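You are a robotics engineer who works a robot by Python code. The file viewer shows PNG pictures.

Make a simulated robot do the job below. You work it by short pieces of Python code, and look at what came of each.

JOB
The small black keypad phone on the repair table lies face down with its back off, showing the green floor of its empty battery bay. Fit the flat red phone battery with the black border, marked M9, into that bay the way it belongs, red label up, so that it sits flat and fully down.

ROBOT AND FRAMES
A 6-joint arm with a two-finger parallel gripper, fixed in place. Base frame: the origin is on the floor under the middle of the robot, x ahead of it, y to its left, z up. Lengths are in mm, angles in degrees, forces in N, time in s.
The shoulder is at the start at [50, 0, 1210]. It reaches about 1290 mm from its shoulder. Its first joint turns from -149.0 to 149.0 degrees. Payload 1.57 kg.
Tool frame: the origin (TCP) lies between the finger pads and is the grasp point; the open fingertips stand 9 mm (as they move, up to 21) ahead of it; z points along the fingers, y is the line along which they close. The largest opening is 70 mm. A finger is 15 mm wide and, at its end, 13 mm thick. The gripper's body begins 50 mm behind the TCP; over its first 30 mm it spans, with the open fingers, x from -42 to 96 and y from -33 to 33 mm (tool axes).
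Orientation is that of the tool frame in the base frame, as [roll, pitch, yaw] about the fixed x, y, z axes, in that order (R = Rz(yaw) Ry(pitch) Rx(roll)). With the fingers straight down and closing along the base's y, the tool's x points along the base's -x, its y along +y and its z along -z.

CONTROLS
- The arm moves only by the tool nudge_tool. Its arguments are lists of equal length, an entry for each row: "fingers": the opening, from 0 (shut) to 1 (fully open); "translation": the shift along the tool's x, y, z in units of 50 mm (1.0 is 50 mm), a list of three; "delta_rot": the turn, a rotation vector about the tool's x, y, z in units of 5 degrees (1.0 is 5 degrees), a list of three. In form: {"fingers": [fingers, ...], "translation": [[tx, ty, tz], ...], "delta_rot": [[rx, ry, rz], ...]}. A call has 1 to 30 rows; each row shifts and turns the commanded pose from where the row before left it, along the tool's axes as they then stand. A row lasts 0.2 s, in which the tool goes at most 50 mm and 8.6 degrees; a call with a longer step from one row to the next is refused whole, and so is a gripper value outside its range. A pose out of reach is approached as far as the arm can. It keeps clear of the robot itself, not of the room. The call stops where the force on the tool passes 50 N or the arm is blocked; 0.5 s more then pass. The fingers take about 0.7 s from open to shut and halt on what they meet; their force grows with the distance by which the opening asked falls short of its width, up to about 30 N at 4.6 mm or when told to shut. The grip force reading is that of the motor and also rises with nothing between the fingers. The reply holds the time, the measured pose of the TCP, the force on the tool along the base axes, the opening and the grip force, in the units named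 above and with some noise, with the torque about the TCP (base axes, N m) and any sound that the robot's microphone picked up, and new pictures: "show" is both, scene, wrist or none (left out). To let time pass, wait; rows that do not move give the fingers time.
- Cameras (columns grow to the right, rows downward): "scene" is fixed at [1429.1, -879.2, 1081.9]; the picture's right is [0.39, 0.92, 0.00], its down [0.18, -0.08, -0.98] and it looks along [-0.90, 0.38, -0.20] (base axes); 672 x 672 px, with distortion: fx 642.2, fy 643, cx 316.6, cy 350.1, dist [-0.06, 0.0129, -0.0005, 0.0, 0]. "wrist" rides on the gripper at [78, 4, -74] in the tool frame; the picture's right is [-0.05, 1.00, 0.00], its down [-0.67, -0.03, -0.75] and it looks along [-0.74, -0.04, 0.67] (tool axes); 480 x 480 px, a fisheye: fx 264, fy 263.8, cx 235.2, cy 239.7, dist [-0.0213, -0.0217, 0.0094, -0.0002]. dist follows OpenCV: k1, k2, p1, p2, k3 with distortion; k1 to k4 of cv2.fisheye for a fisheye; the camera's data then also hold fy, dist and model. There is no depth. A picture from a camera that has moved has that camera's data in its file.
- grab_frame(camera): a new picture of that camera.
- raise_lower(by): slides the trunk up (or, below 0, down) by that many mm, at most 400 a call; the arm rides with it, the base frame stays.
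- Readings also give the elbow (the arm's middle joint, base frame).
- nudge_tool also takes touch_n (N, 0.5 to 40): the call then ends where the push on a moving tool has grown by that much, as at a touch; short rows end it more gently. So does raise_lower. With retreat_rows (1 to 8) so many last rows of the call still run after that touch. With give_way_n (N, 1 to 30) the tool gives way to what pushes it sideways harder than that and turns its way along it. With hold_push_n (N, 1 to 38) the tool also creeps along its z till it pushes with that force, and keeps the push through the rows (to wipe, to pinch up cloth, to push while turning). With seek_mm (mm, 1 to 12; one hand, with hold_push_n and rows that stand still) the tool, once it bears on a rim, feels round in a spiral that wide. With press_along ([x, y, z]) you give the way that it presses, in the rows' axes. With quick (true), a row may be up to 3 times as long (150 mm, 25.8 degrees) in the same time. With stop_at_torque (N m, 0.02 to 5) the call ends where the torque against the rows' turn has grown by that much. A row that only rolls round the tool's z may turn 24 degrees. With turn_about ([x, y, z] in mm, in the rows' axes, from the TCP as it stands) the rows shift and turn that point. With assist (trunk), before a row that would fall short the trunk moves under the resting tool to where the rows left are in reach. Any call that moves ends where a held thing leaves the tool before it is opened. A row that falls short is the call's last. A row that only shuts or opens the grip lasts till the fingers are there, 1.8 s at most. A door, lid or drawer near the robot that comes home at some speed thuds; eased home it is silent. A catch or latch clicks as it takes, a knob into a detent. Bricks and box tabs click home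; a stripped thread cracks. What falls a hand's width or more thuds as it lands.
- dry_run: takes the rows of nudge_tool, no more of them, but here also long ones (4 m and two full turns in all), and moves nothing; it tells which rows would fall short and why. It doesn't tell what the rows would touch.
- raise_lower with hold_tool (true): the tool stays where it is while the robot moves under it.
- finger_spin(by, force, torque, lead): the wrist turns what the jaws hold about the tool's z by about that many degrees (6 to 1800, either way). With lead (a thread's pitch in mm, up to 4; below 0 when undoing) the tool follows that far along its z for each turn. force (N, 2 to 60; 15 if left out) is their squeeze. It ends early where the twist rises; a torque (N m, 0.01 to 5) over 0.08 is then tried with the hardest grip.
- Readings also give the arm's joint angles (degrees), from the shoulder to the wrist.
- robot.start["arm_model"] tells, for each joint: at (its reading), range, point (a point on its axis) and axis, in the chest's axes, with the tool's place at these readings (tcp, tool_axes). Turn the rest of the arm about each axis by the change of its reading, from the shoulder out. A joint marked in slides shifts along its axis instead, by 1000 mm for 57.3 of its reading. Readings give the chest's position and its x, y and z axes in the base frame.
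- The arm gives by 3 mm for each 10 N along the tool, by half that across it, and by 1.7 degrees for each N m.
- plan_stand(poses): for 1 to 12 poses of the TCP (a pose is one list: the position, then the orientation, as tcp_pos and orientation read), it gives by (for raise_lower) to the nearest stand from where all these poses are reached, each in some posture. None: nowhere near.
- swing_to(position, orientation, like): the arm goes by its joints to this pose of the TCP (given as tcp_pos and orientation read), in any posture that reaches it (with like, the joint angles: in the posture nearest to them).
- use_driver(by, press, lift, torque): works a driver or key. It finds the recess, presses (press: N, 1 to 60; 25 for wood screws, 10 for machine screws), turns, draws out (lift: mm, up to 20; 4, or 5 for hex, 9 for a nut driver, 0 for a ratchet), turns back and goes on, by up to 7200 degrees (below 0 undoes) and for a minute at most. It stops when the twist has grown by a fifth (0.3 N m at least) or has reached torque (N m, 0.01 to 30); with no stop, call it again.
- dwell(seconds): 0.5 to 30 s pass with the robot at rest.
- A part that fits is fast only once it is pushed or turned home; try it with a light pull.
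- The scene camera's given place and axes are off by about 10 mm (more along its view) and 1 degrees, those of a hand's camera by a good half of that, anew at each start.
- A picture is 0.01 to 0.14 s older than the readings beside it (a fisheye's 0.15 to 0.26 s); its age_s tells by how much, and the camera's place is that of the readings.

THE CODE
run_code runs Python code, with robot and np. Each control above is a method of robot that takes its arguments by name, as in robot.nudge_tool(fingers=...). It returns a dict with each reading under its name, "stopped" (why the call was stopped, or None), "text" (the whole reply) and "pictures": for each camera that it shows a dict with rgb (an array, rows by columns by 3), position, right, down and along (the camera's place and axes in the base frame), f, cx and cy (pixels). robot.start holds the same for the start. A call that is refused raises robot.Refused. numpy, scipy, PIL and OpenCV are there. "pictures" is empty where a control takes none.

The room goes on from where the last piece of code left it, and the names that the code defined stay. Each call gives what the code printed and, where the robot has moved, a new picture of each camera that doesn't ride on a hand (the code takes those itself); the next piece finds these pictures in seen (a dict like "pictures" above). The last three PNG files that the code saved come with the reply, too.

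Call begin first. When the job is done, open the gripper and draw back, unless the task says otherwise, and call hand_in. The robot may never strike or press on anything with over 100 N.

Request:
begin()

```text
The code runs in /workdir/runs/start0.
clock: 0.0
tcp_pos: [702.3, -158.6, 1023.4]
orientation: [179.8, 0.1, 180.0]
ft_force: [-0.1, -0.3, -0.4]
moment: [-0.01, 0.01, 0.02]
opening: 69.6
grip_force: 0.1
joint angles: [13.7, 0.0, 6.3, 4.7, 0.2, -89.9, -13.7]
elbow: [606.6, -135.1, 1209.1]
trunk travel left (down, up): [-705.0, 265.0]
chest position: [0.2, 0.2, 1210.5]
chest axes: [[1.0, 0.0, 0.0], [0.0, 1.0, 0.0], [0.0, 0.0, 1.0]]
at 0 s; pictures: scene
```

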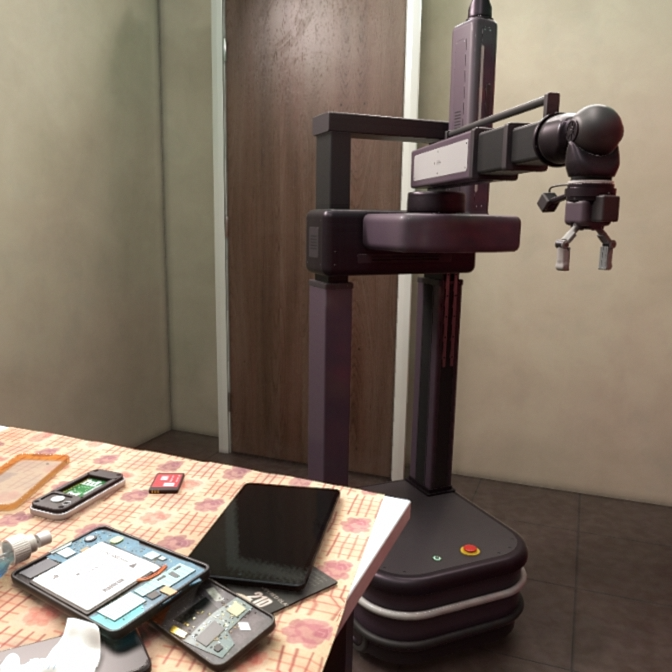

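```python
import json, cv2
from PIL import Image
s=robot.start
for k,v in s.items():
    if k!='pictures': print(k, v)
for k,v in s['pictures'].items():
    print(k,{a:b for a,b in v.items() if a!='rgb'})
r=robot.grab_frame(camera='wrist')
print(r.keys())
print(r['text'])
w=r['pictures']['wrist']
print({a:b for a,b in w.items() if a!='rgb'})
Image.fromarray(w['rgb']).save('w.png')
sc=s['pictures']['scene']['rgb']
Image.fromarray(sc[420:560,0:240]).resize((1200,700),Image.LANCZOS).save('s.png')
```

```text
stopped None
text clock: 0.0
tcp_pos: [702.3, -158.6, 1023.4]
orientation: [179.8, 0.1, 180.0]
ft_force: [-0.1, -0.3, -0.4]
moment: [-0.01, 0.01, 0.02]
opening: 69.6
grip_force: 0.1
joint angles: [13.7, 0.0, 6.3, 4.7, 0.2, -89.9, -13.7]
elbow: [606.6, -135.1, 1209.1]
trunk travel left (down, up): [-705.0, 265.0]
chest position: [0.2, 0.2, 1210.5]
chest axes: [[1.0, 0.0, 0.0], [0.0, 1.0, 0.0], [0.0, 0.0, 1.0]]
clock 0.0
tcp_pos [702.3, -158.6, 1023.4]
orientation [179.8, 0.1, 180.0]
ft_force [-0.1, -0.3, -0.4]
moment [-0.01, 0.01, 0.02]
opening 69.6
grip_force 0.1
joint angles [13.7, 0.0, 6.3, 4.7, 0.2, -89.9, -13.7]
elbow [606.6, -135.1, 1209.1]
trunk travel left (down, up) [-705.0, 265.0]
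chest position [0.2, 0.2, 1210.5]
chest axes [[1.0, 0.0, 0.0], [0.0, 1.0, 0.0], [0.0, 0.0, 1.0]]
arm_model {'at': [13.71, 0.01, 6.29, 4.69, 0.18, -89.93, -13.73], 'range': [[-147.0, 147.0], [0.0, 0.0], [0.0, 18.0], [0.0, 18.0], [-164.0, 164.0], [-115.0, 115.0], [-172.0, 172.0]], 'point': [[50.1, 0.0, -109.8], [50.1, 0.0, 0.2], [506.4, -111.3, 0.1], [605.3, -135.5, 0.1], [605.3, -135.5, 0.1], [702.4, -159.2, 0.1], [702.6, -159.0, -64.9]], 'axis': [[0.0, 0.0, -1.0], [0.0, 0.0, 0.0], [0.9715, -0.237, 0.0], [0.9715, -0.237, 0.0], [0.9715, -0.237, 0.0], [-0.237, -0.9715, -0.0032], [0.0019, 0.0028, -1.0]], 'slides': [False, False, True, True, False, False, False], 'tcp': [702.8, -158.6, -186.0], 'tool_axes': [[-1.0, -0.0004, -0.0019], [-0.0004, 1.0, 0.0028], [0.0019, 0.0028, -1.0]]}
scene {'position': array([1429.1, -879.2, 1081.9]), 'right': array([0.386 , 0.9225, 0.    ]), 'down': array([ 0.1847, -0.0773, -0.9798]), 'along': array([-0.9038,  0.3782, -0.2002]), 'f': 642.2, 'cx': 316.6, 'cy': 350.1, 'fy': 643.0, 'dist': array([-0.06  ,  0.0129, -0.0005,  0.    ,  0.    ]), 'model': 'radial', 'age_s': 0.037}
wrist {'position': array([ 624. , -154.1, 1097. ]), 'right': array([0.052 , 0.9986, 0.0026]), 'down': array([ 0.6643, -0.0365,  0.7466]), 'along': array([ 0.7456, -0.0371, -0.6653]), 'f': 264.0, 'cx': 235.2, 'cy': 239.7, 'fy': 263.8, 'dist': array([-0.0213, -0.0217,  0.0094, -0.0002]), 'model': 'fisheye', 'age_s': 0.202}
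dict_keys(['stopped', 'text', 'taken', 'pictures'])
taken
{'position': array([ 624. , -154.1, 1097. ]), 'right': array([0.052 , 0.9986, 0.0026]), 'down': array([ 0.6643, -0.0365,  0.7466]), 'along': array([ 0.7456, -0.0371, -0.6653]), 'f': 264.0, 'cx': 235.2, 'cy': 239.7, 'fy': 263.8, 'dist': array([-0.0213, -0.0217,  0.0094, -0.0002]), 'model': 'fisheye', 'age_s': 0.202}
at 0 s; pictures: w.png, s.png
```

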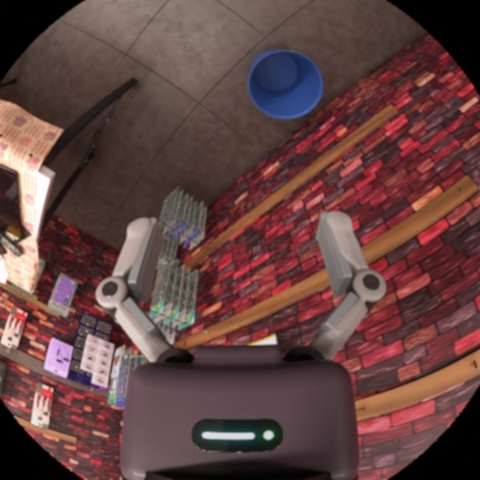

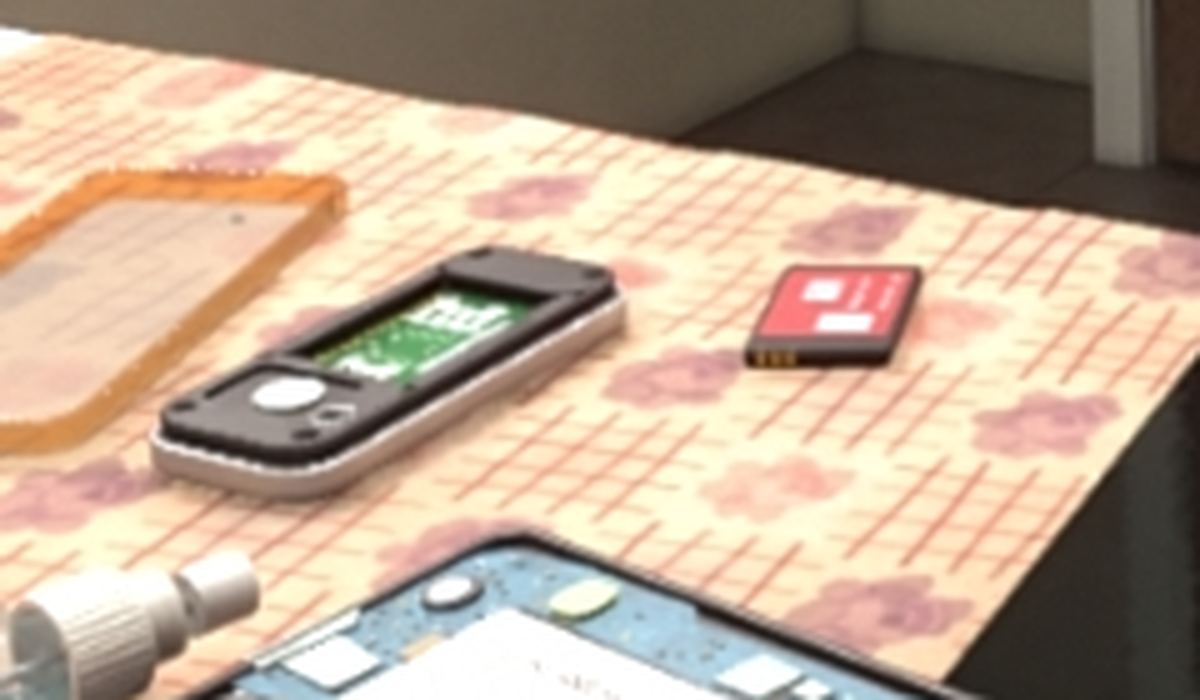

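```python
from scipy.spatial.transform import Rotation as Rot
def RM(o): return Rot.from_euler('xyz',o,degrees=True).as_matrix()
def EU(R): return Rot.from_matrix(R).as_euler('xyz',degrees=True)
state={}
def upd(r):
    state['r']=r
    if 'tcp_pos' in r:
        state['p']=np.array(r['tcp_pos'],float); state['R']=RM(r['orientation'])
    return r
upd(robot.start)
state['f']=1.0
def brief(r):
    print({k:r.get(k) for k in ['clock','tcp_pos','orientation','ft_force','moment','opening','grip_force','stopped']})
def rows_to(p,R,p0=None,R0=None,step=40,astep=7,f=None,n=None):
    p0=state['p'] if p0 is None else p0; R0=state['R'] if R0 is None else R0
    f=state['f'] if f is None else f
    p=np.array(p,float)
    rv=Rot.from_matrix(R0.T@R).as_rotvec()
    if n is None: n=int(max(1,np.ceil(np.linalg.norm(p-p0)/step),np.ceil(np.degrees(np.linalg.norm(rv))/astep)))
    T=[];D=[];Rc=R0.copy()
    for i in range(n):
        T.append((Rc.T@((p-p0)/n)/50).tolist()); D.append((np.degrees(rv)/n/5).tolist())
        Rc=Rc@Rot.from_rotvec(rv/n).as_matrix()
    return dict(fingers=[f]*n,translation=T,delta_rot=D)
def go(p,R=None,step=40,astep=7,f=None,n=None,**kw):
    R=state['R'] if R is None else R
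    rows=rows_to(p,R,step=step,astep=astep,f=f,n=n)
    if f is not None: state['f']=f
    r=upd(robot.nudge_tool(**rows,**kw)); brief(r); return r
def Rdown(az,tilt=0):
    # az: heading the camera looks toward (tool -x); tilt>0 turns camera's view to look more downward
    return Rot.from_euler('z',az,degrees=True).as_matrix()@RM([180,0,180])@Rot.from_euler('y',tilt,degrees=True).as_matrix()
def ray(c,uv):
    uv=np.array(uv,float).reshape(-1,1,2)
    K=np.array([[c['f'],0,c['cx']],[0,c['fy'],c['cy']],[0,0,1.]])
    if c['model']=='fisheye': n=cv2.fisheye.undistortPoints(uv,K,np.array(c['dist'],float))
    else: n=cv2.undistortPoints(uv,K,np.array(c['dist'],float))
    n=n.reshape(-1,2)
    d=n[:,:1]*c['right']+n[:,1:]*c['down']+c['along']
    return d/np.linalg.norm(d,axis=1,keepdims=True)
def onz(c,uv,z):
    d=ray(c,uv); t=(z-c['position'][2])/d[:,2]
    return c['position']+d*t[:,None]
def proj(c,P):
    P=np.array(P,float).reshape(-1,3)-c['position']
    X=np.stack([P@c['right'],P@c['down'],P@c['along']],1)
    if c['model']=='fisheye':
        rr=np.hypot(X[:,0],X[:,1]); th=np.arctan2(rr,X[:,2]); k=c['dist']
        td=th*(1+k[0]*th**2+k[1]*th**4+k[2]*th**6+k[3]*th**8)
        s=td/np.maximum(rr,1e-9)
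        return np.stack([c['f']*X[:,0]*s+c['cx'],c['fy']*X[:,1]*s+c['cy']],1)
    K=np.array([[c['f'],0,c['cx']],[0,c['fy'],c['cy']],[0,0,1.]])
    return cv2.projectPoints(X,np.zeros(3),np.zeros(3),K,np.array(c['dist'],float))[0].reshape(-1,2)
shots={}
def snap(name,cam='wrist',save=True,scale=2):
    c=robot.grab_frame(camera=cam)['pictures'][cam]
    c=dict(c); c['tp']=state['p'].copy(); c['tR']=state['R'].copy()
    shots[name]=c
    if save:
        im=Image.fromarray(c['rgb']); im.resize((im.width*scale,im.height*scale),Image.BICUBIC).save(name+'.png')
    return c
S0=robot.start['pictures']['scene']
for z in (700,750,800): print(z,onz(S0,[[167,483],[80,493],[410,502]],z).round())
print(Rdown(0,20))
rows=rows_to([520,-600,1023],Rdown(-50,20))
print(robot.dry_run(**rows)['text'])
rows=rows_to([620,-760,800],Rdown(-50,0))
print(robot.dry_run(**rows)['text'])
```

```text
700 [[ 525. -741.  700.]
 [ 515. -864.  700.]
 [ 720. -443.  700.]]
750 [[ 644. -759.  750.]
 [ 635. -866.  750.]
 [ 813. -500.  750.]]
800 [[ 762. -777.  800.]
 [ 755. -868.  800.]
 [ 906. -557.  800.]]
[[-9.39692621e-01  1.22464680e-16 -3.42020143e-01]
 [ 7.31937686e-17  1.00000000e+00  1.56964543e-16]
 [ 3.42020143e-01  1.22464680e-16 -9.39692621e-01]]
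would fall short: row 5, 9, 12 (row 5: the arm can't take that pose from this posture; short by 19.0 mm and 2.0 degrees; no clear posture reaches the last pose from here; it does with the tool turned by [-11.0, -10.0, 0.0] degrees about the base axes; with assist the robot looks for a place from which the rows are in reach)
would fall short: row 1, 2, 3, 4, 5, 6, 7, 8, 9, 10, 11, 12, 13, 14, 15, 16, 17 (row 1: the arm can't take that pose from this posture; short by 35.0 mm and 3.0 degrees; no clear posture reaches the last pose from here; with assist the robot looks for a place from which the rows are in reach)
at 0 s; pictures: scene
```

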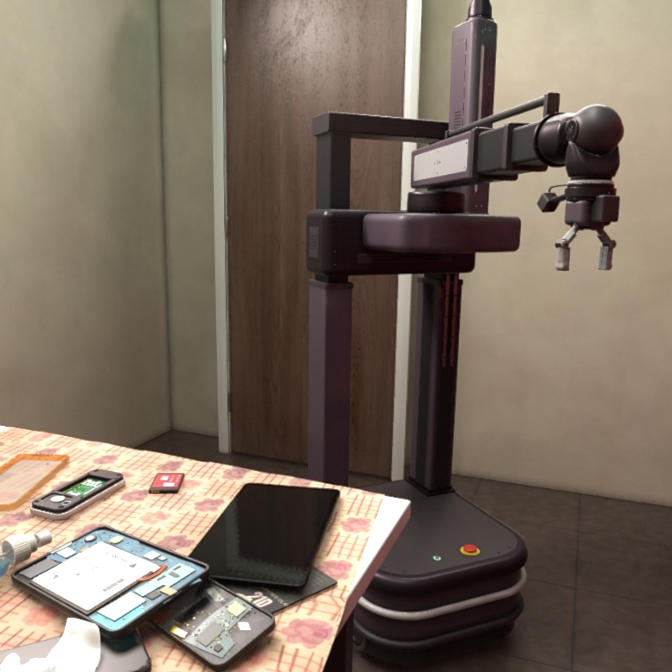

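```python
for p,R in [([580,-620,1023.4],Rdown(-50,0)),([620,-760,1023.4],Rdown(-90,0)),([702,-158,1013],Rdown(0,0)),([702,-158,1003],Rdown(0,0)),([702,-158,983],Rdown(0,0)),([702,-158,1043],Rdown(0,0))]:
    print(p,robot.dry_run(**rows_to(p,R))['text'])
print(robot.plan_stand(poses=[[640,-760,755]+list(EU(Rdown(0))),[640,-860,765]+list(EU(Rdown(0)))]))
```

```text
[580, -620, 1023.4] every row is in reach
[620, -760, 1023.4] every row is in reach
[702, -158, 1013] would fall short: row 1 (row 1: the arm can't take that pose from this posture; short by 10.0 mm and 0.0 degrees; no clear posture reaches the last pose from here; with assist the robot looks for a place from which the rows are in reach)
[702, -158, 1003] would fall short: row 1 (row 1: the arm can't take that pose from this posture; short by 20.0 mm and 0.0 degrees; no clear posture reaches the last pose from here; with assist the robot looks for a place from which the rows are in reach)
[702, -158, 983] would fall short: row 1, 2 (row 1: the arm can't take that pose from this posture; short by 20.0 mm and 0.0 degrees; no clear posture reaches the last pose from here; with assist the robot looks for a place from which the rows are in reach)
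[702, -158, 1043] would fall short: row 1 (row 1: the arm can't take that pose from this posture; short by 20.0 mm and 0.0 degrees; no clear posture reaches the last pose from here; with assist the robot looks for a place from which the rows are in reach)
{'stopped': None, 'text': 'by: None', 'by': None, 'pictures': {}}
at 0 s; pictures: scene
```

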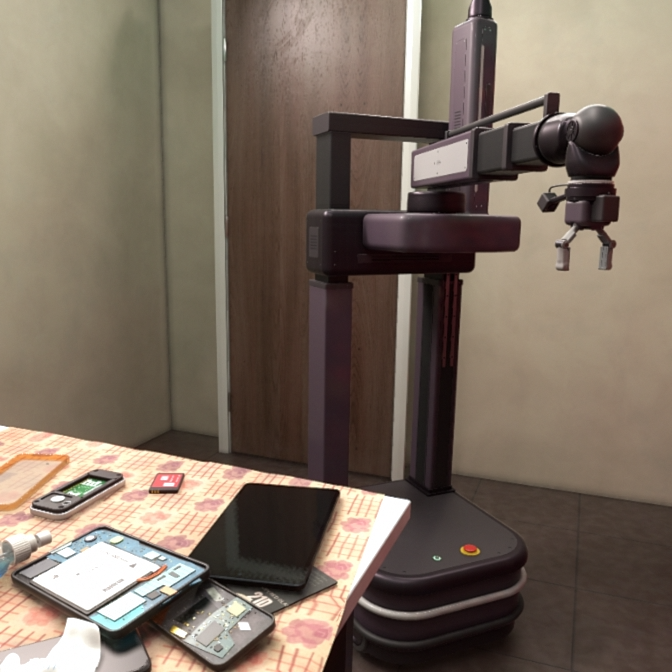

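```python
r=go([570,-620,1023.4],Rdown(-55,0),step=35)
print(r['text'])
c=snap('w1')
```

```text
{'clock': 3.5, 'tcp_pos': [567.3, -620.5, 1022.4], 'orientation': [-179.9, 0.3, 125.0], 'ft_force': [0.6, 0.7, 0.0], 'moment': [-0.01, 0.0, 0.01], 'opening': 69.6, 'grip_force': 0.0, 'stopped': None}
clock: 3.5
tcp_pos: [567.3, -620.5, 1022.4]
orientation: [-179.9, 0.3, 125.0]
ft_force: [0.6, 0.7, 0.0]
moment: [-0.01, 0.0, 0.01]
opening: 69.6
grip_force: 0.0
joint angles: [50.1, 0.0, 10.1, 8.7, -0.2, -89.8, 4.9]
elbow: [504.8, -543.1, 1209.9]
joints allow a turn about the tool's z of: [0.0, 0.0]
trunk travel left (down, up): [-705.0, 265.0]
chest position: [0.1, 0.1, 1210.5]
chest axes: [[1.0, 0.0, 0.0002], [0.0, 1.0, 0.0001], [-0.0002, -0.0001, 1.0]]
at 3 s; pictures: scene, w1.png
```

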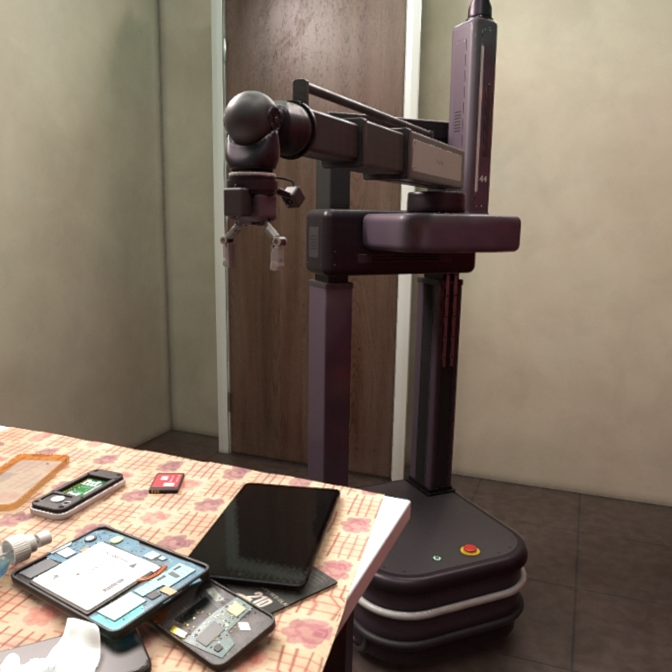

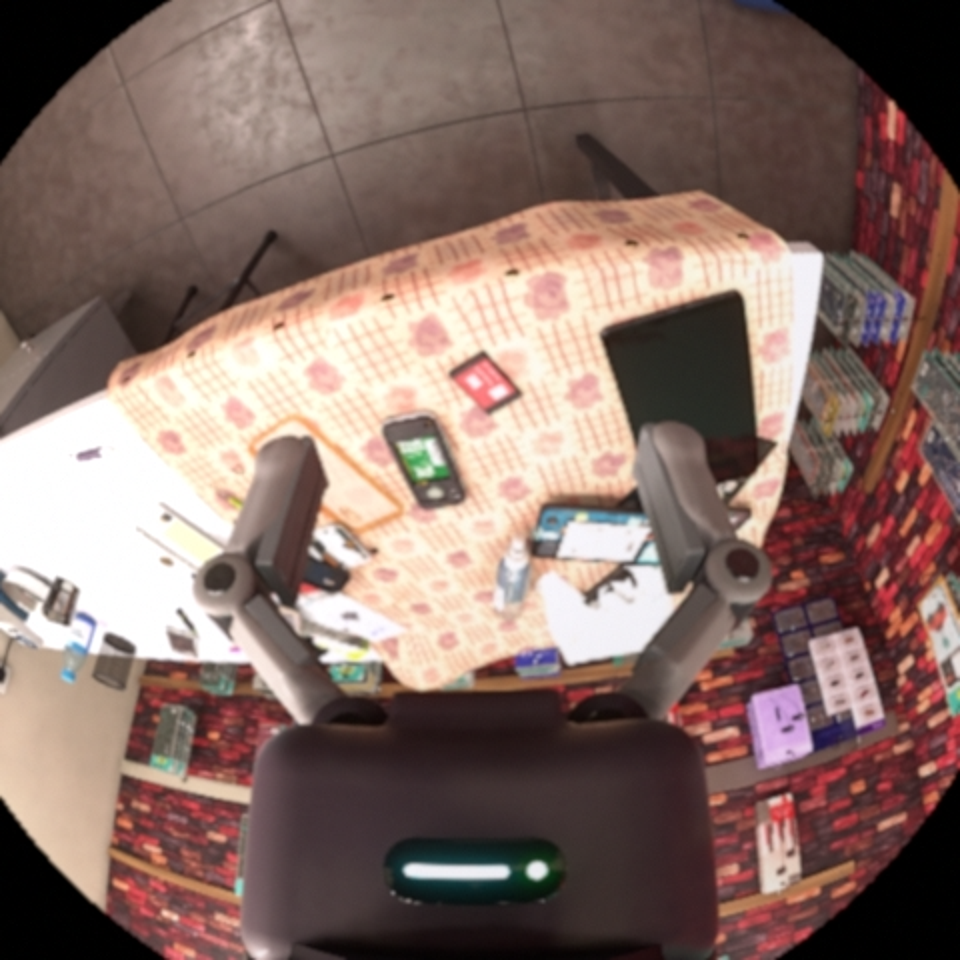

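```python
def tri(obs):
    A=np.zeros((3,3));b=np.zeros(3)
    for c,uv in obs:
        d=ray(c,uv)[0]; M=np.eye(3)-np.outer(d,d); A+=M; b+=M@c['position']
    P=np.linalg.solve(A,b)
    return P,[np.round(proj(c,P)[0]-np.array(uv),1) for c,uv in obs]
w1=shots['w1']
print(tri([(S0,[167,482]),(w1,[485/2,383/2])]))
print(tri([(S0,[57.6,498.6]),(w1,[436/2,492/2])]))
print(tri([(S0,[410,502]),(w1,[820/2,255/2])]))
```

```text
(array([ 671.28872405, -765.7599857 ,  764.34195808]), [array([-1.9, -0.8]), array([ 1.2, -1.1])])
(array([ 697.8190559 , -892.62116252,  774.79809824]), [array([-1.4, -0.9]), array([ 0.6, -0.8])])
(array([ 821.8941039 , -507.86831684,  754.3249839 ]), [array([-1.8,  0.8]), array([ 1.2, -0.2])])
at 3 s; pictures: none, as the robot has not moved
```

```python
r=upd(robot.raise_lower(by=-170)); print(r['text'])
c=snap('w2')
r=go([625,-730,state['p'][2]],Rdown(-55,0),step=30)
c=snap('w3')
```

```text
clock: 5.9
tcp_pos: [566.6, -622.2, 853.3]
orientation: [-179.8, 0.3, 125.0]
ft_force: [-0.1, 0.3, 0.4]
moment: [-0.03, 0.01, -0.01]
opening: 69.6
grip_force: 0.1
joint angles: [50.1, 0.0, 10.1, 8.7, -0.2, -89.8, 4.8]
elbow: [503.4, -544.8, 1039.7]
trunk travel left (down, up): [-535.0, 435.0]
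chest position: [0.1, -0.0, 1039.7]
chest axes: [[1.0, 0.0, 0.0001], [0.0, 1.0, 0.0], [-0.0001, 0.0, 1.0]]
{'clock': 7.4, 'tcp_pos': [626.6, -729.6, 854.1], 'orientation': [179.8, -0.2, 125.0], 'ft_force': [0.1, 0.3, -0.3], 'moment': [-0.02, 0.01, -0.04], 'opening': 69.6, 'grip_force': 0.0, 'stopped': None}
at 7 s; pictures: scene, w2.png, w3.png
```

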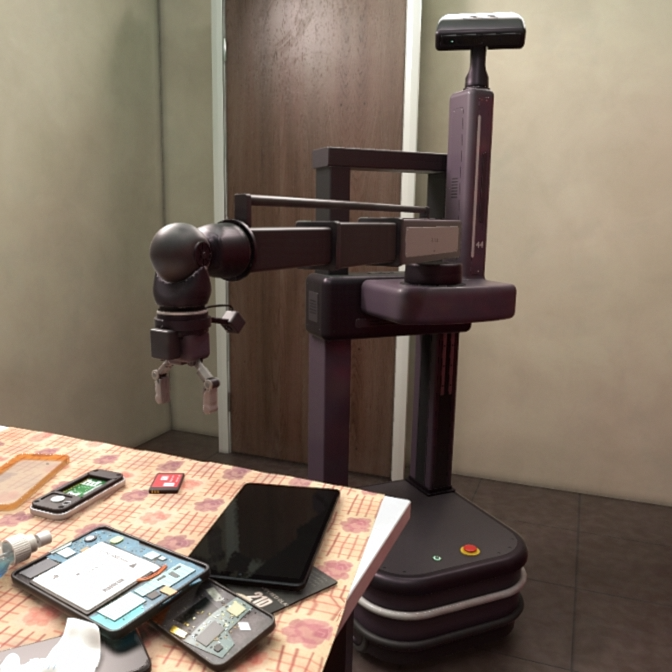

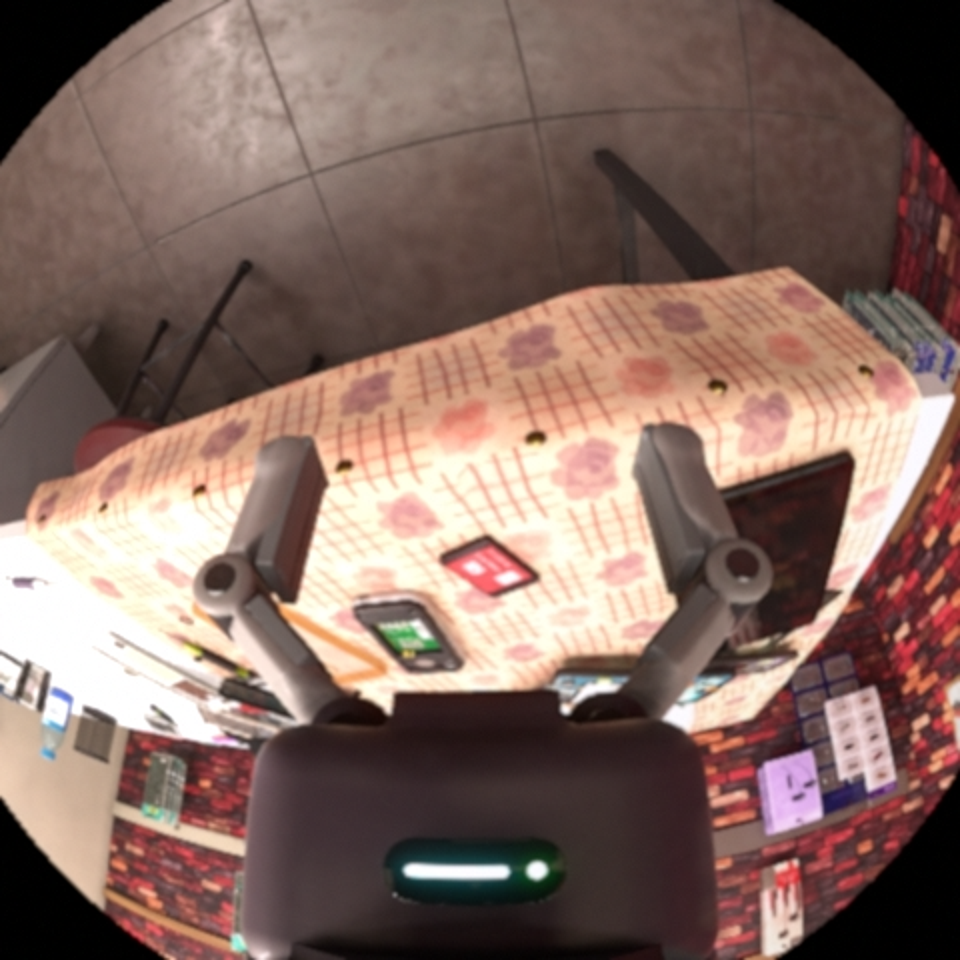

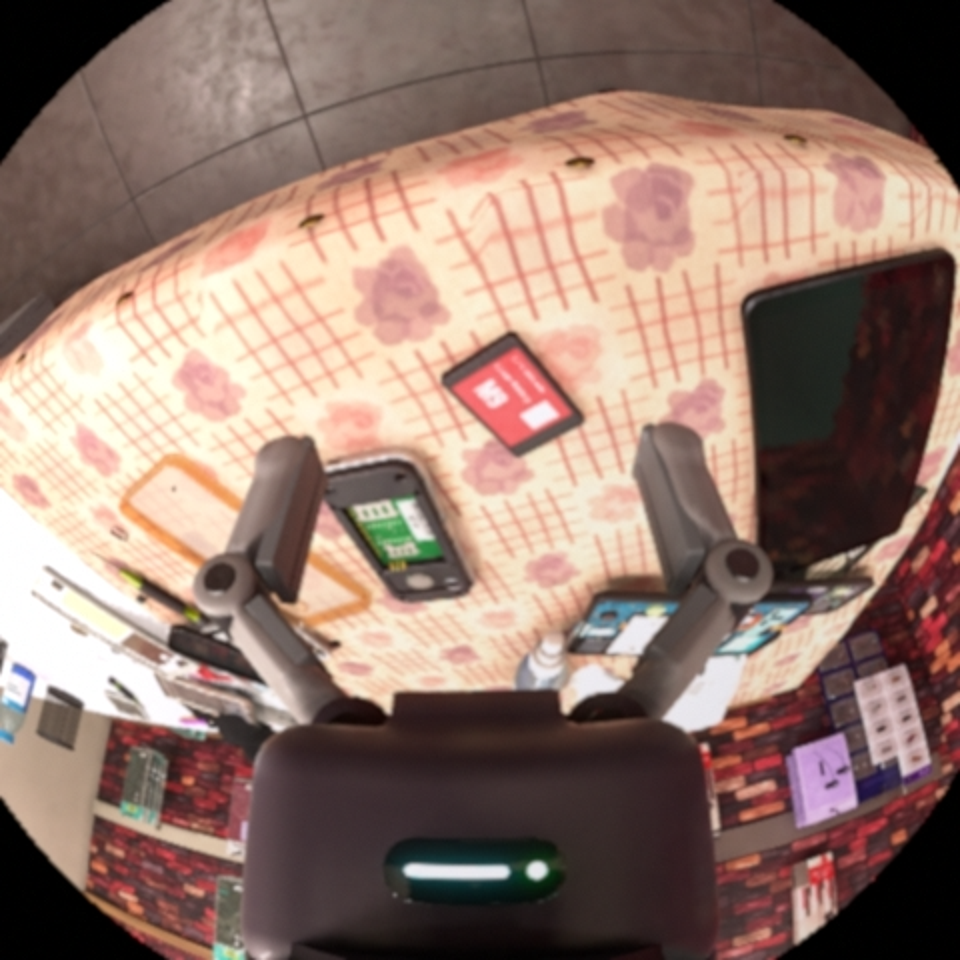

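```python
def ortho(c,ctr,z,az=0,half=50,res=0.1,grid=10):
    # image up = heading az (as seen from above), right = az-90
    n=int(2*half/res)
    a=np.radians(az); eu=np.array([np.cos(a),np.sin(a),0]); er=np.array([np.sin(a),-np.cos(a),0])
    g=(np.arange(n)-n/2)*res
    X,Y=np.meshgrid(g,-g)
    P=np.array([ctr[0],ctr[1],z])+X[...,None]*er+Y[...,None]*eu
    uv=proj(c,P.reshape(-1,3)).reshape(n,n,2).astype(np.float32)
    im=cv2.remap(c['rgb'],uv[...,0],uv[...,1],cv2.INTER_CUBIC)
    if grid:
        for t in np.arange(-(half//grid)*grid,half+.1,grid):
            for s_ in np.arange(-(half//grid)*grid,half+.1,grid):
                cv2.drawMarker(im,(int(n/2+t/res),int(n/2-s_/res)),(0,255,255) if (t or s_) else (0,0,255),cv2.MARKER_CROSS,7,1)
    return im
def crop(c,x0,y0,x1,y1,sc=6):
    im=c['rgb'][y0:y1,x0:x1]
    return cv2.resize(im,None,fx=sc,fy=sc,interpolation=cv2.INTER_CUBIC)
def save(name,im): Image.fromarray(im).save(name+'.png')
r=upd(robot.raise_lower(by=-45)); brief(r)
r=go([680,-770,state['p'][2]],Rdown(-20,0),step=30)
c=snap('w4')
r=go([690,-880,state['p'][2]],Rdown(-38,0),step=30)
c=snap('w5')
print(r['text'])
```

```text
{'clock': 8.3, 'tcp_pos': [626.4, -728.3, 807.9], 'orientation': [179.8, -0.1, 125.0], 'ft_force': [0.9, 0.3, -1.2], 'moment': [-0.01, 0.01, 0.01], 'opening': 69.6, 'grip_force': 0.1, 'stopped': None}
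{'clock': 9.9, 'tcp_pos': [680.3, -769.7, 809.6], 'orientation': [-179.8, -0.3, 160.1], 'ft_force': [-0.4, -0.1, 0.1], 'moment': [-0.03, 0.03, 0.02], 'opening': 69.6, 'grip_force': 0.2, 'stopped': None}
{'clock': 11.3, 'tcp_pos': [689.1, -881.2, 809.4], 'orientation': [179.5, -0.1, 142.0], 'ft_force': [-0.1, -0.4, 0.1], 'moment': [-0.01, 0.02, 0.0], 'opening': 69.6, 'grip_force': 0.1, 'stopped': None}
clock: 11.3
tcp_pos: [689.1, -881.2, 809.4]
orientation: [179.5, -0.1, 142.0]
ft_force: [-0.1, -0.4, 0.1]
moment: [-0.01, 0.02, 0.0]
opening: 69.6
grip_force: 0.1
joint angles: [54.1, 0.0, 18.1, 16.8, 0.4, -90.2, -16.1]
elbow: [629.8, -797.7, 995.6]
joints allow a turn about the tool's z of: [180.0, -150.0]
trunk travel left (down, up): [-490.0, 480.0]
chest position: [0.3, -0.8, 994.6]
chest axes: [[1.0, 0.0, 0.0001], [0.0, 1.0, 0.0001], [-0.0001, -0.0001, 1.0]]
at 11 s; pictures: scene, w4.png, w5.png
```

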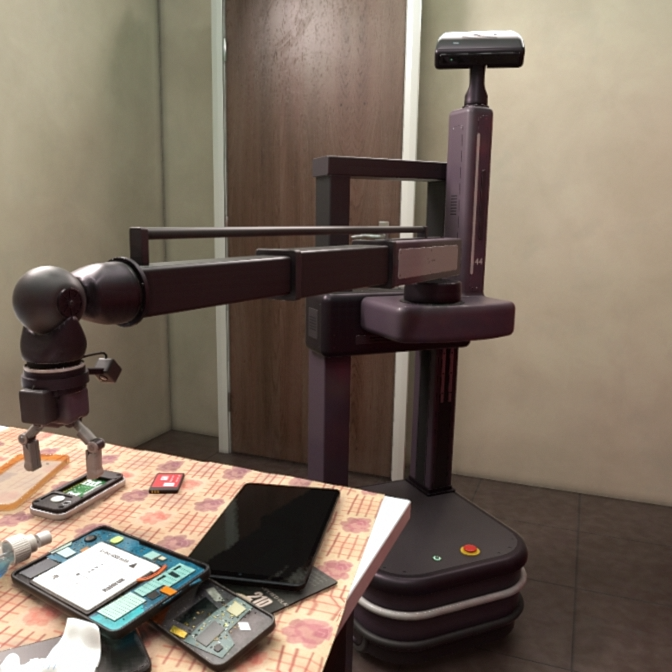

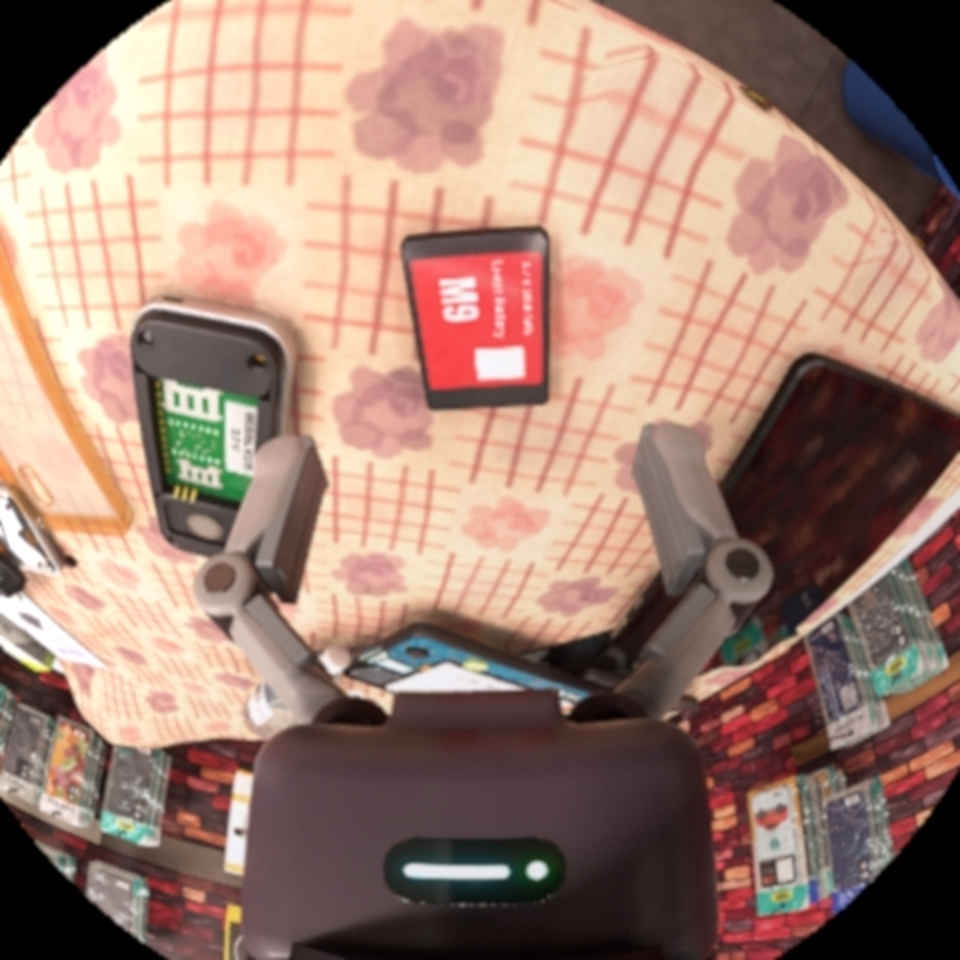

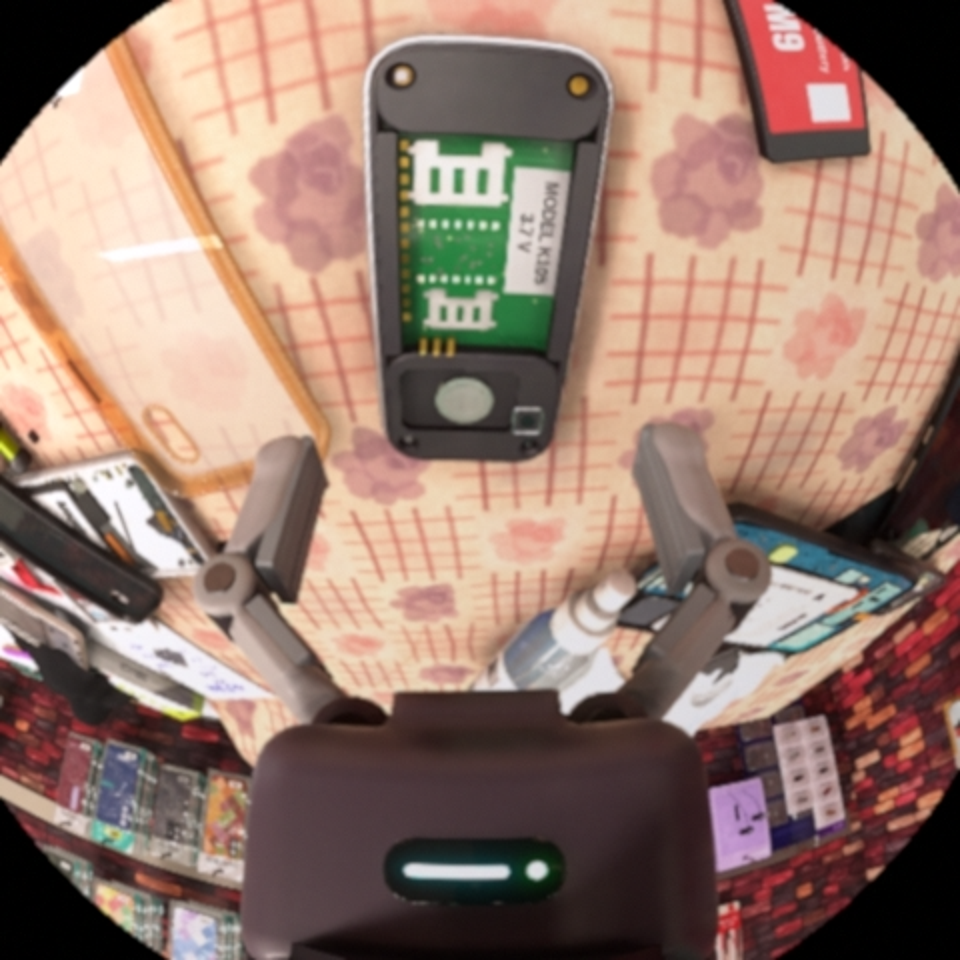

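```python
r=go([665,-845,state['p'][2]],Rdown(-38,0),step=30)
c=snap('w6')
r=upd(robot.nudge_tool(fingers=[1,1],translation=[[0,0,-0.1]]*2,delta_rot=[[0,0,0]]*2)); print(r['text'])
```

```text
{'clock': 12.2, 'tcp_pos': [666.8, -844.5, 809.0], 'orientation': [-179.9, 0.1, 142.1], 'ft_force': [0.1, 0.0, -0.2], 'moment': [0.02, -0.01, 0.0], 'opening': 69.6, 'grip_force': 0.0, 'stopped': None}
clock: 12.4
tcp_pos: [666.9, -844.8, 809.1]
orientation: [-180.0, 0.1, 142.1]
ft_force: [0.3, 0.4, -0.3]
moment: [-0.01, -0.04, 0.0]
opening: 69.6
grip_force: 0.1
joint angles: [53.9, 0.0, 16.8, 15.6, 0.0, -89.9, -15.9]
elbow: [606.4, -764.0, 994.8]
out of reach, approached as far as the arm can: row 1 (row 1: the arm can't take that pose from this posture; short by 4.0 mm and 0.0 degrees)
joints allow a turn about the tool's z of: [180.0, -150.0]
trunk travel left (down, up): [-490.0, 480.0]
chest position: [0.3, -0.7, 994.0]
chest axes: [[1.0, 0.0, 0.0001], [0.0, 1.0, 0.0], [-0.0001, 0.0, 1.0]]
at 12 s; pictures: scene, w6.png
```

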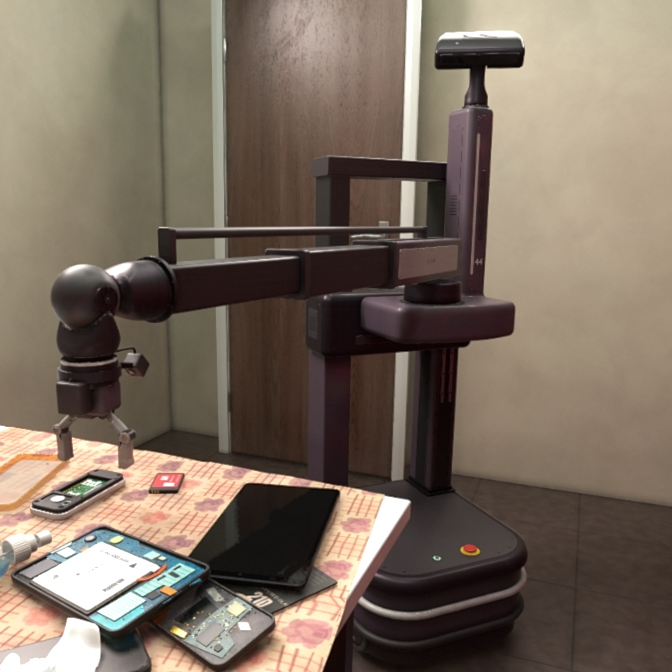

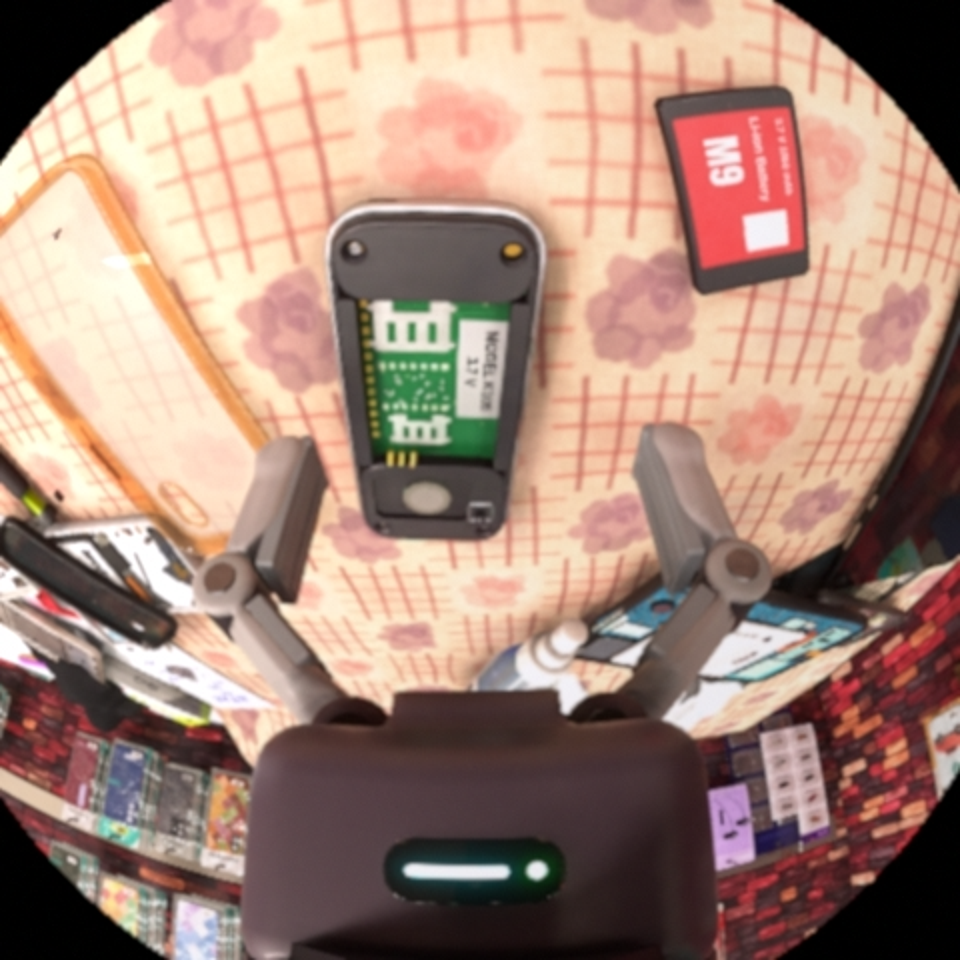

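```python
for i in range(4):
    r=upd(robot.dwell(seconds=0.5)); print(r['tcp_pos'],r['orientation'],r['joint angles'],r['chest position'],r['ft_force'])
L=186.0
def goh(xy,R,step=30,astep=7,**kw):
    # level move: the wrist centre keeps its height
    p0=state['p'];R0=state['R']; f=kw.pop('f',None)
    if f is not None: state['f']=f
    rv=Rot.from_matrix(R0.T@R).as_rotvec()
    n=kw.pop('n',None) or int(max(1,np.ceil(np.linalg.norm(np.array(xy[:2])-p0[:2])/step),np.ceil(np.degrees(np.linalg.norm(rv))/astep)))
    zw=p0[2]-L*R0[2,2]
    T=[];D=[];Rc=R0.copy();pc=p0.copy()
    for i in range(1,n+1):
        Rn=R0@Rot.from_rotvec(rv*i/n).as_matrix()
        pn=np.r_[p0[:2]+(np.array(xy[:2])-p0[:2])*i/n, zw+L*Rn[2,2]]
        T.append((Rc.T@(pn-pc)/50).tolist()); D.append((np.degrees(rv)/n/5).tolist()); Rc=Rn;pc=pn
    r=upd(robot.nudge_tool(fingers=[state['f']]*n,translation=T,delta_rot=D,**kw)); brief(r)
    if 'out of reach' in r['text']: print([l for l in r['text'].split('\n') if 'out of reach' in l])
    return r
def settle_snap(name,save=False,n=1):
    ps=[];Rs=[];ims=[]
    for i in range(n):
        r=upd(robot.dwell(seconds=0.5)); ps.append(state['p']);Rs.append(state['R'])
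        c=snap(name,save=False); ims.append(c['rgb'].astype(float))
    c['rgb']=np.mean(ims,0).round().astype(np.uint8)
    c['tp']=np.mean(ps,0); c['tR']=Rot.from_matrix(np.array(Rs)).mean().as_matrix(); c['j']=r['joint angles']
    if save: Image.fromarray(c['rgb']).resize((960,960),Image.BICUBIC).save(name+'.png')
    return c
c=settle_snap('c0',n=3)
print(c['tR'].T@(c['position']-c['tp']))
goh([660,-850],Rdown(-95)); settle_snap('c1',True,3)
goh([655,-850],Rdown(-150)); settle_snap('c2',True,3)
```

```text
[666.8, -844.9, 809.1] [-180.0, 0.1, 142.1] [53.9, 0.0, 16.8, 15.6, 0.0, -89.9, -15.9] [0.3, -0.8, 994.0] [0.2, -0.2, -0.2]
[666.9, -844.9, 809.1] [-180.0, 0.1, 142.1] [53.9, 0.0, 16.8, 15.6, 0.0, -89.9, -15.9] [0.3, -0.8, 994.0] [-0.5, -0.5, 0.0]
[666.9, -844.8, 809.1] [-180.0, 0.1, 142.1] [53.9, 0.0, 16.8, 15.6, 0.0, -89.9, -15.9] [0.3, -0.8, 994.0] [-0.3, 0.2, 0.5]
[666.9, -844.9, 809.1] [-180.0, 0.1, 142.1] [53.9, 0.0, 16.8, 15.6, 0.0, -89.9, -15.9] [0.3, -0.8, 994.0] [0.1, -1.1, 0.5]
[ 79.14905877   3.50870148 -72.73825188]
{'clock': 18.1, 'tcp_pos': [659.1, -850.6, 808.4], 'orientation': [-179.8, 0.1, 84.7], 'ft_force': [-0.7, 0.8, 0.2], 'moment': [0.0, -0.01, 0.0], 'opening': 69.6, 'grip_force': 0.1, 'stopped': None}
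{'clock': 21.6, 'tcp_pos': [655.3, -848.4, 808.3], 'orientation': [-179.9, 0.1, 29.9], 'ft_force': [-0.7, -0.4, 0.7], 'moment': [-0.02, -0.02, 0.01], 'opening': 69.6, 'grip_force': 0.1, 'stopped': None}
at 23 s; pictures: scene, c1.png, c2.png
```

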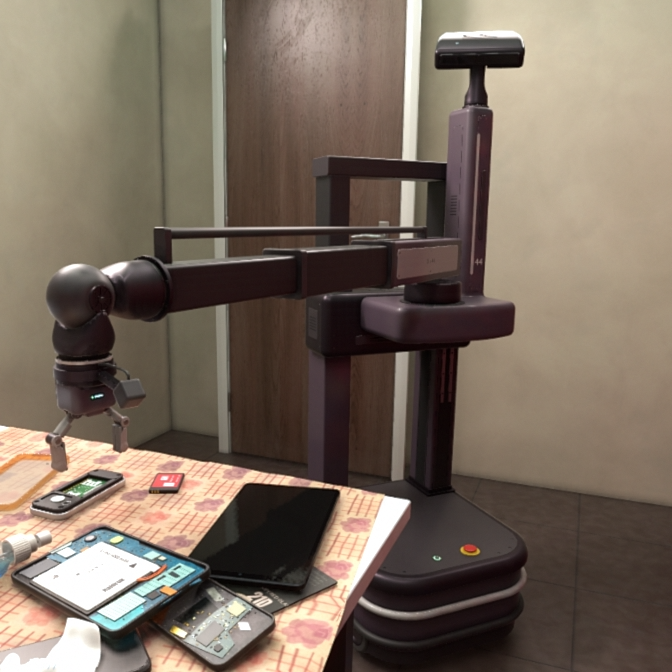

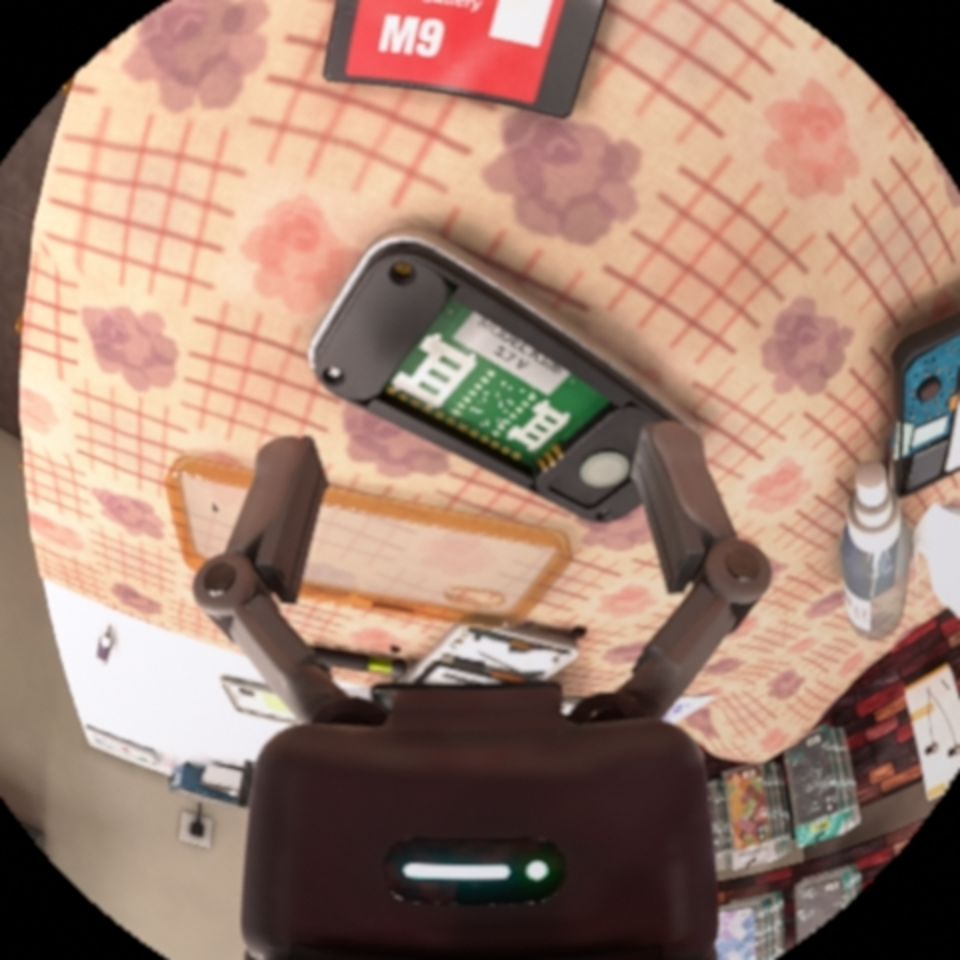

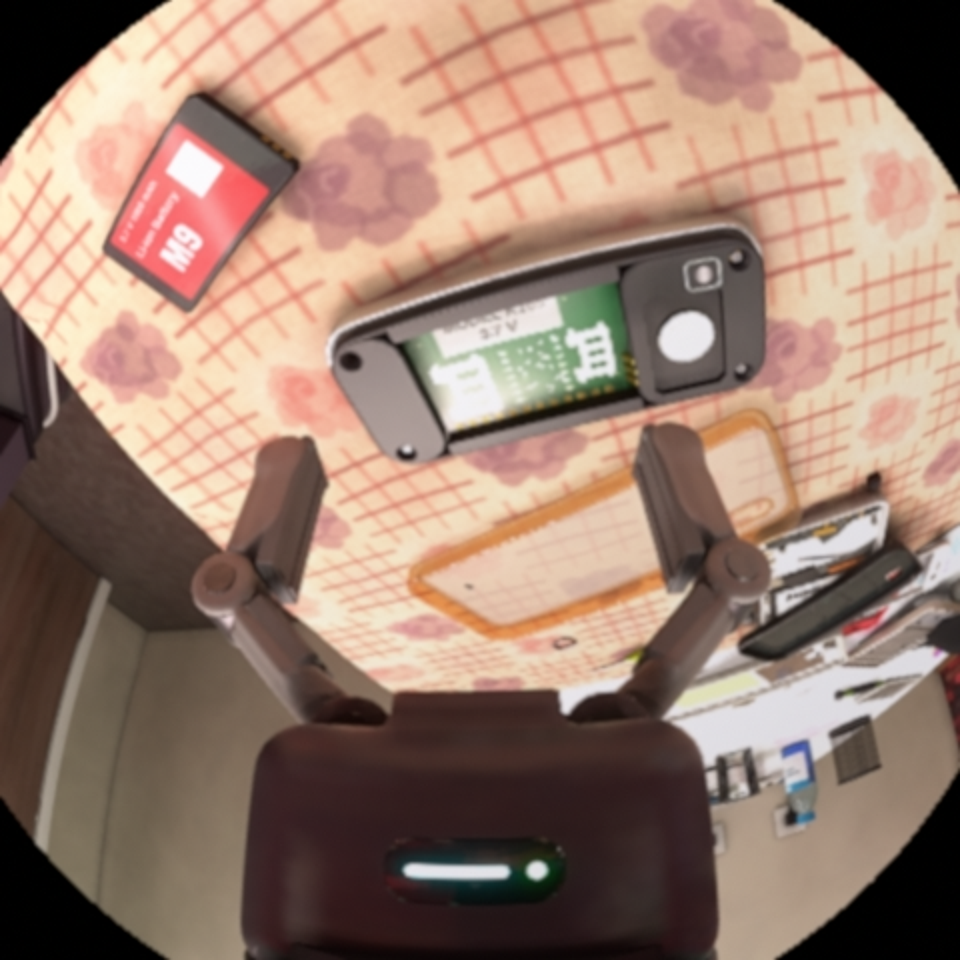

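```python
goh([660,-830],Rdown(-205)); settle_snap('c3',True,3)
goh([670,-770],Rdown(-200)); settle_snap('c4',True,3)
for k,c in shots.items():
    Rc=np.stack([c['right'],c['down'],c['along']],1)
    print(k,(c['tR'].T@(c['position']-c['tp'])).round(2),EU(c['tR'].T@Rc).round(2))
print(state['r']['text'])
```

```text
{'clock': 25.1, 'tcp_pos': [658.8, -830.6, 808.4], 'orientation': [179.4, -0.1, -25.3], 'ft_force': [0.2, 0.4, -0.4], 'moment': [0.02, 0.01, 0.02], 'opening': 69.6, 'grip_force': 0.0, 'stopped': None}
{'clock': 27.6, 'tcp_pos': [670.1, -770.0, 809.0], 'orientation': [-179.7, -0.1, -20.0], 'ft_force': [0.2, -0.3, 0.1], 'moment': [0.0, -0.02, 0.0], 'opening': 69.6, 'grip_force': 0.0, 'stopped': None}
w1 [ 77.75   2.82 -75.11] [-4.805e+01 -7.000e-02  9.303e+01]
w2 [ 79.36   4.92 -74.93] [-4.814e+01  6.000e-02  9.295e+01]
w3 [ 78.4    5.29 -73.51] [-48.15  -0.    93.01]
w4 [ 78.87   3.88 -72.2 ] [-4.820e+01  7.000e-02  9.298e+01]
w5 [ 78.64   4.65 -73.13] [-4.816e+01  3.000e-02  9.299e+01]
w6 [ 79.25   3.35 -72.74] [-4.811e+01  3.000e-02  9.306e+01]
c0 [ 79.15   3.51 -72.74] [-4.804e+01 -4.000e-02  9.306e+01]
c1 [ 78.94   5.58 -73.55] [-4.810e+01 -2.000e-02  9.303e+01]
c2 [ 79.38   5.12 -74.67] [-4.831e+01  2.000e-02  9.304e+01]
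c3 [ 79.99   2.56 -73.04] [-4.822e+01 -5.000e-02  9.299e+01]
c4 [ 79.29   4.16 -72.88] [-4.820e+01 -3.000e-02  9.298e+01]
clock: 29.1
tcp_pos: [669.8, -769.8, 809.0]
orientation: [-179.7, -0.1, -20.1]
ft_force: [-0.2, -0.3, 0.2]
mean force: [0.41, 0.34, -0.25]
moment: [-0.01, -0.03, -0.02]
opening: 69.6
grip_force: 0.0
joint angles: [51.1, 0.0, 15.1, 14.0, 0.3, -90.1, 148.9]
elbow: [605.8, -691.6, 995.6]
trunk travel left (down, up): [-490.0, 480.0]
chest position: [0.3, -0.7, 994.5]
chest axes: [[1.0, 0.0, 0.0001], [0.0, 1.0, 0.0], [-0.0001, 0.0, 1.0]]
at 29 s; pictures: scene, c3.png, c4.png
```

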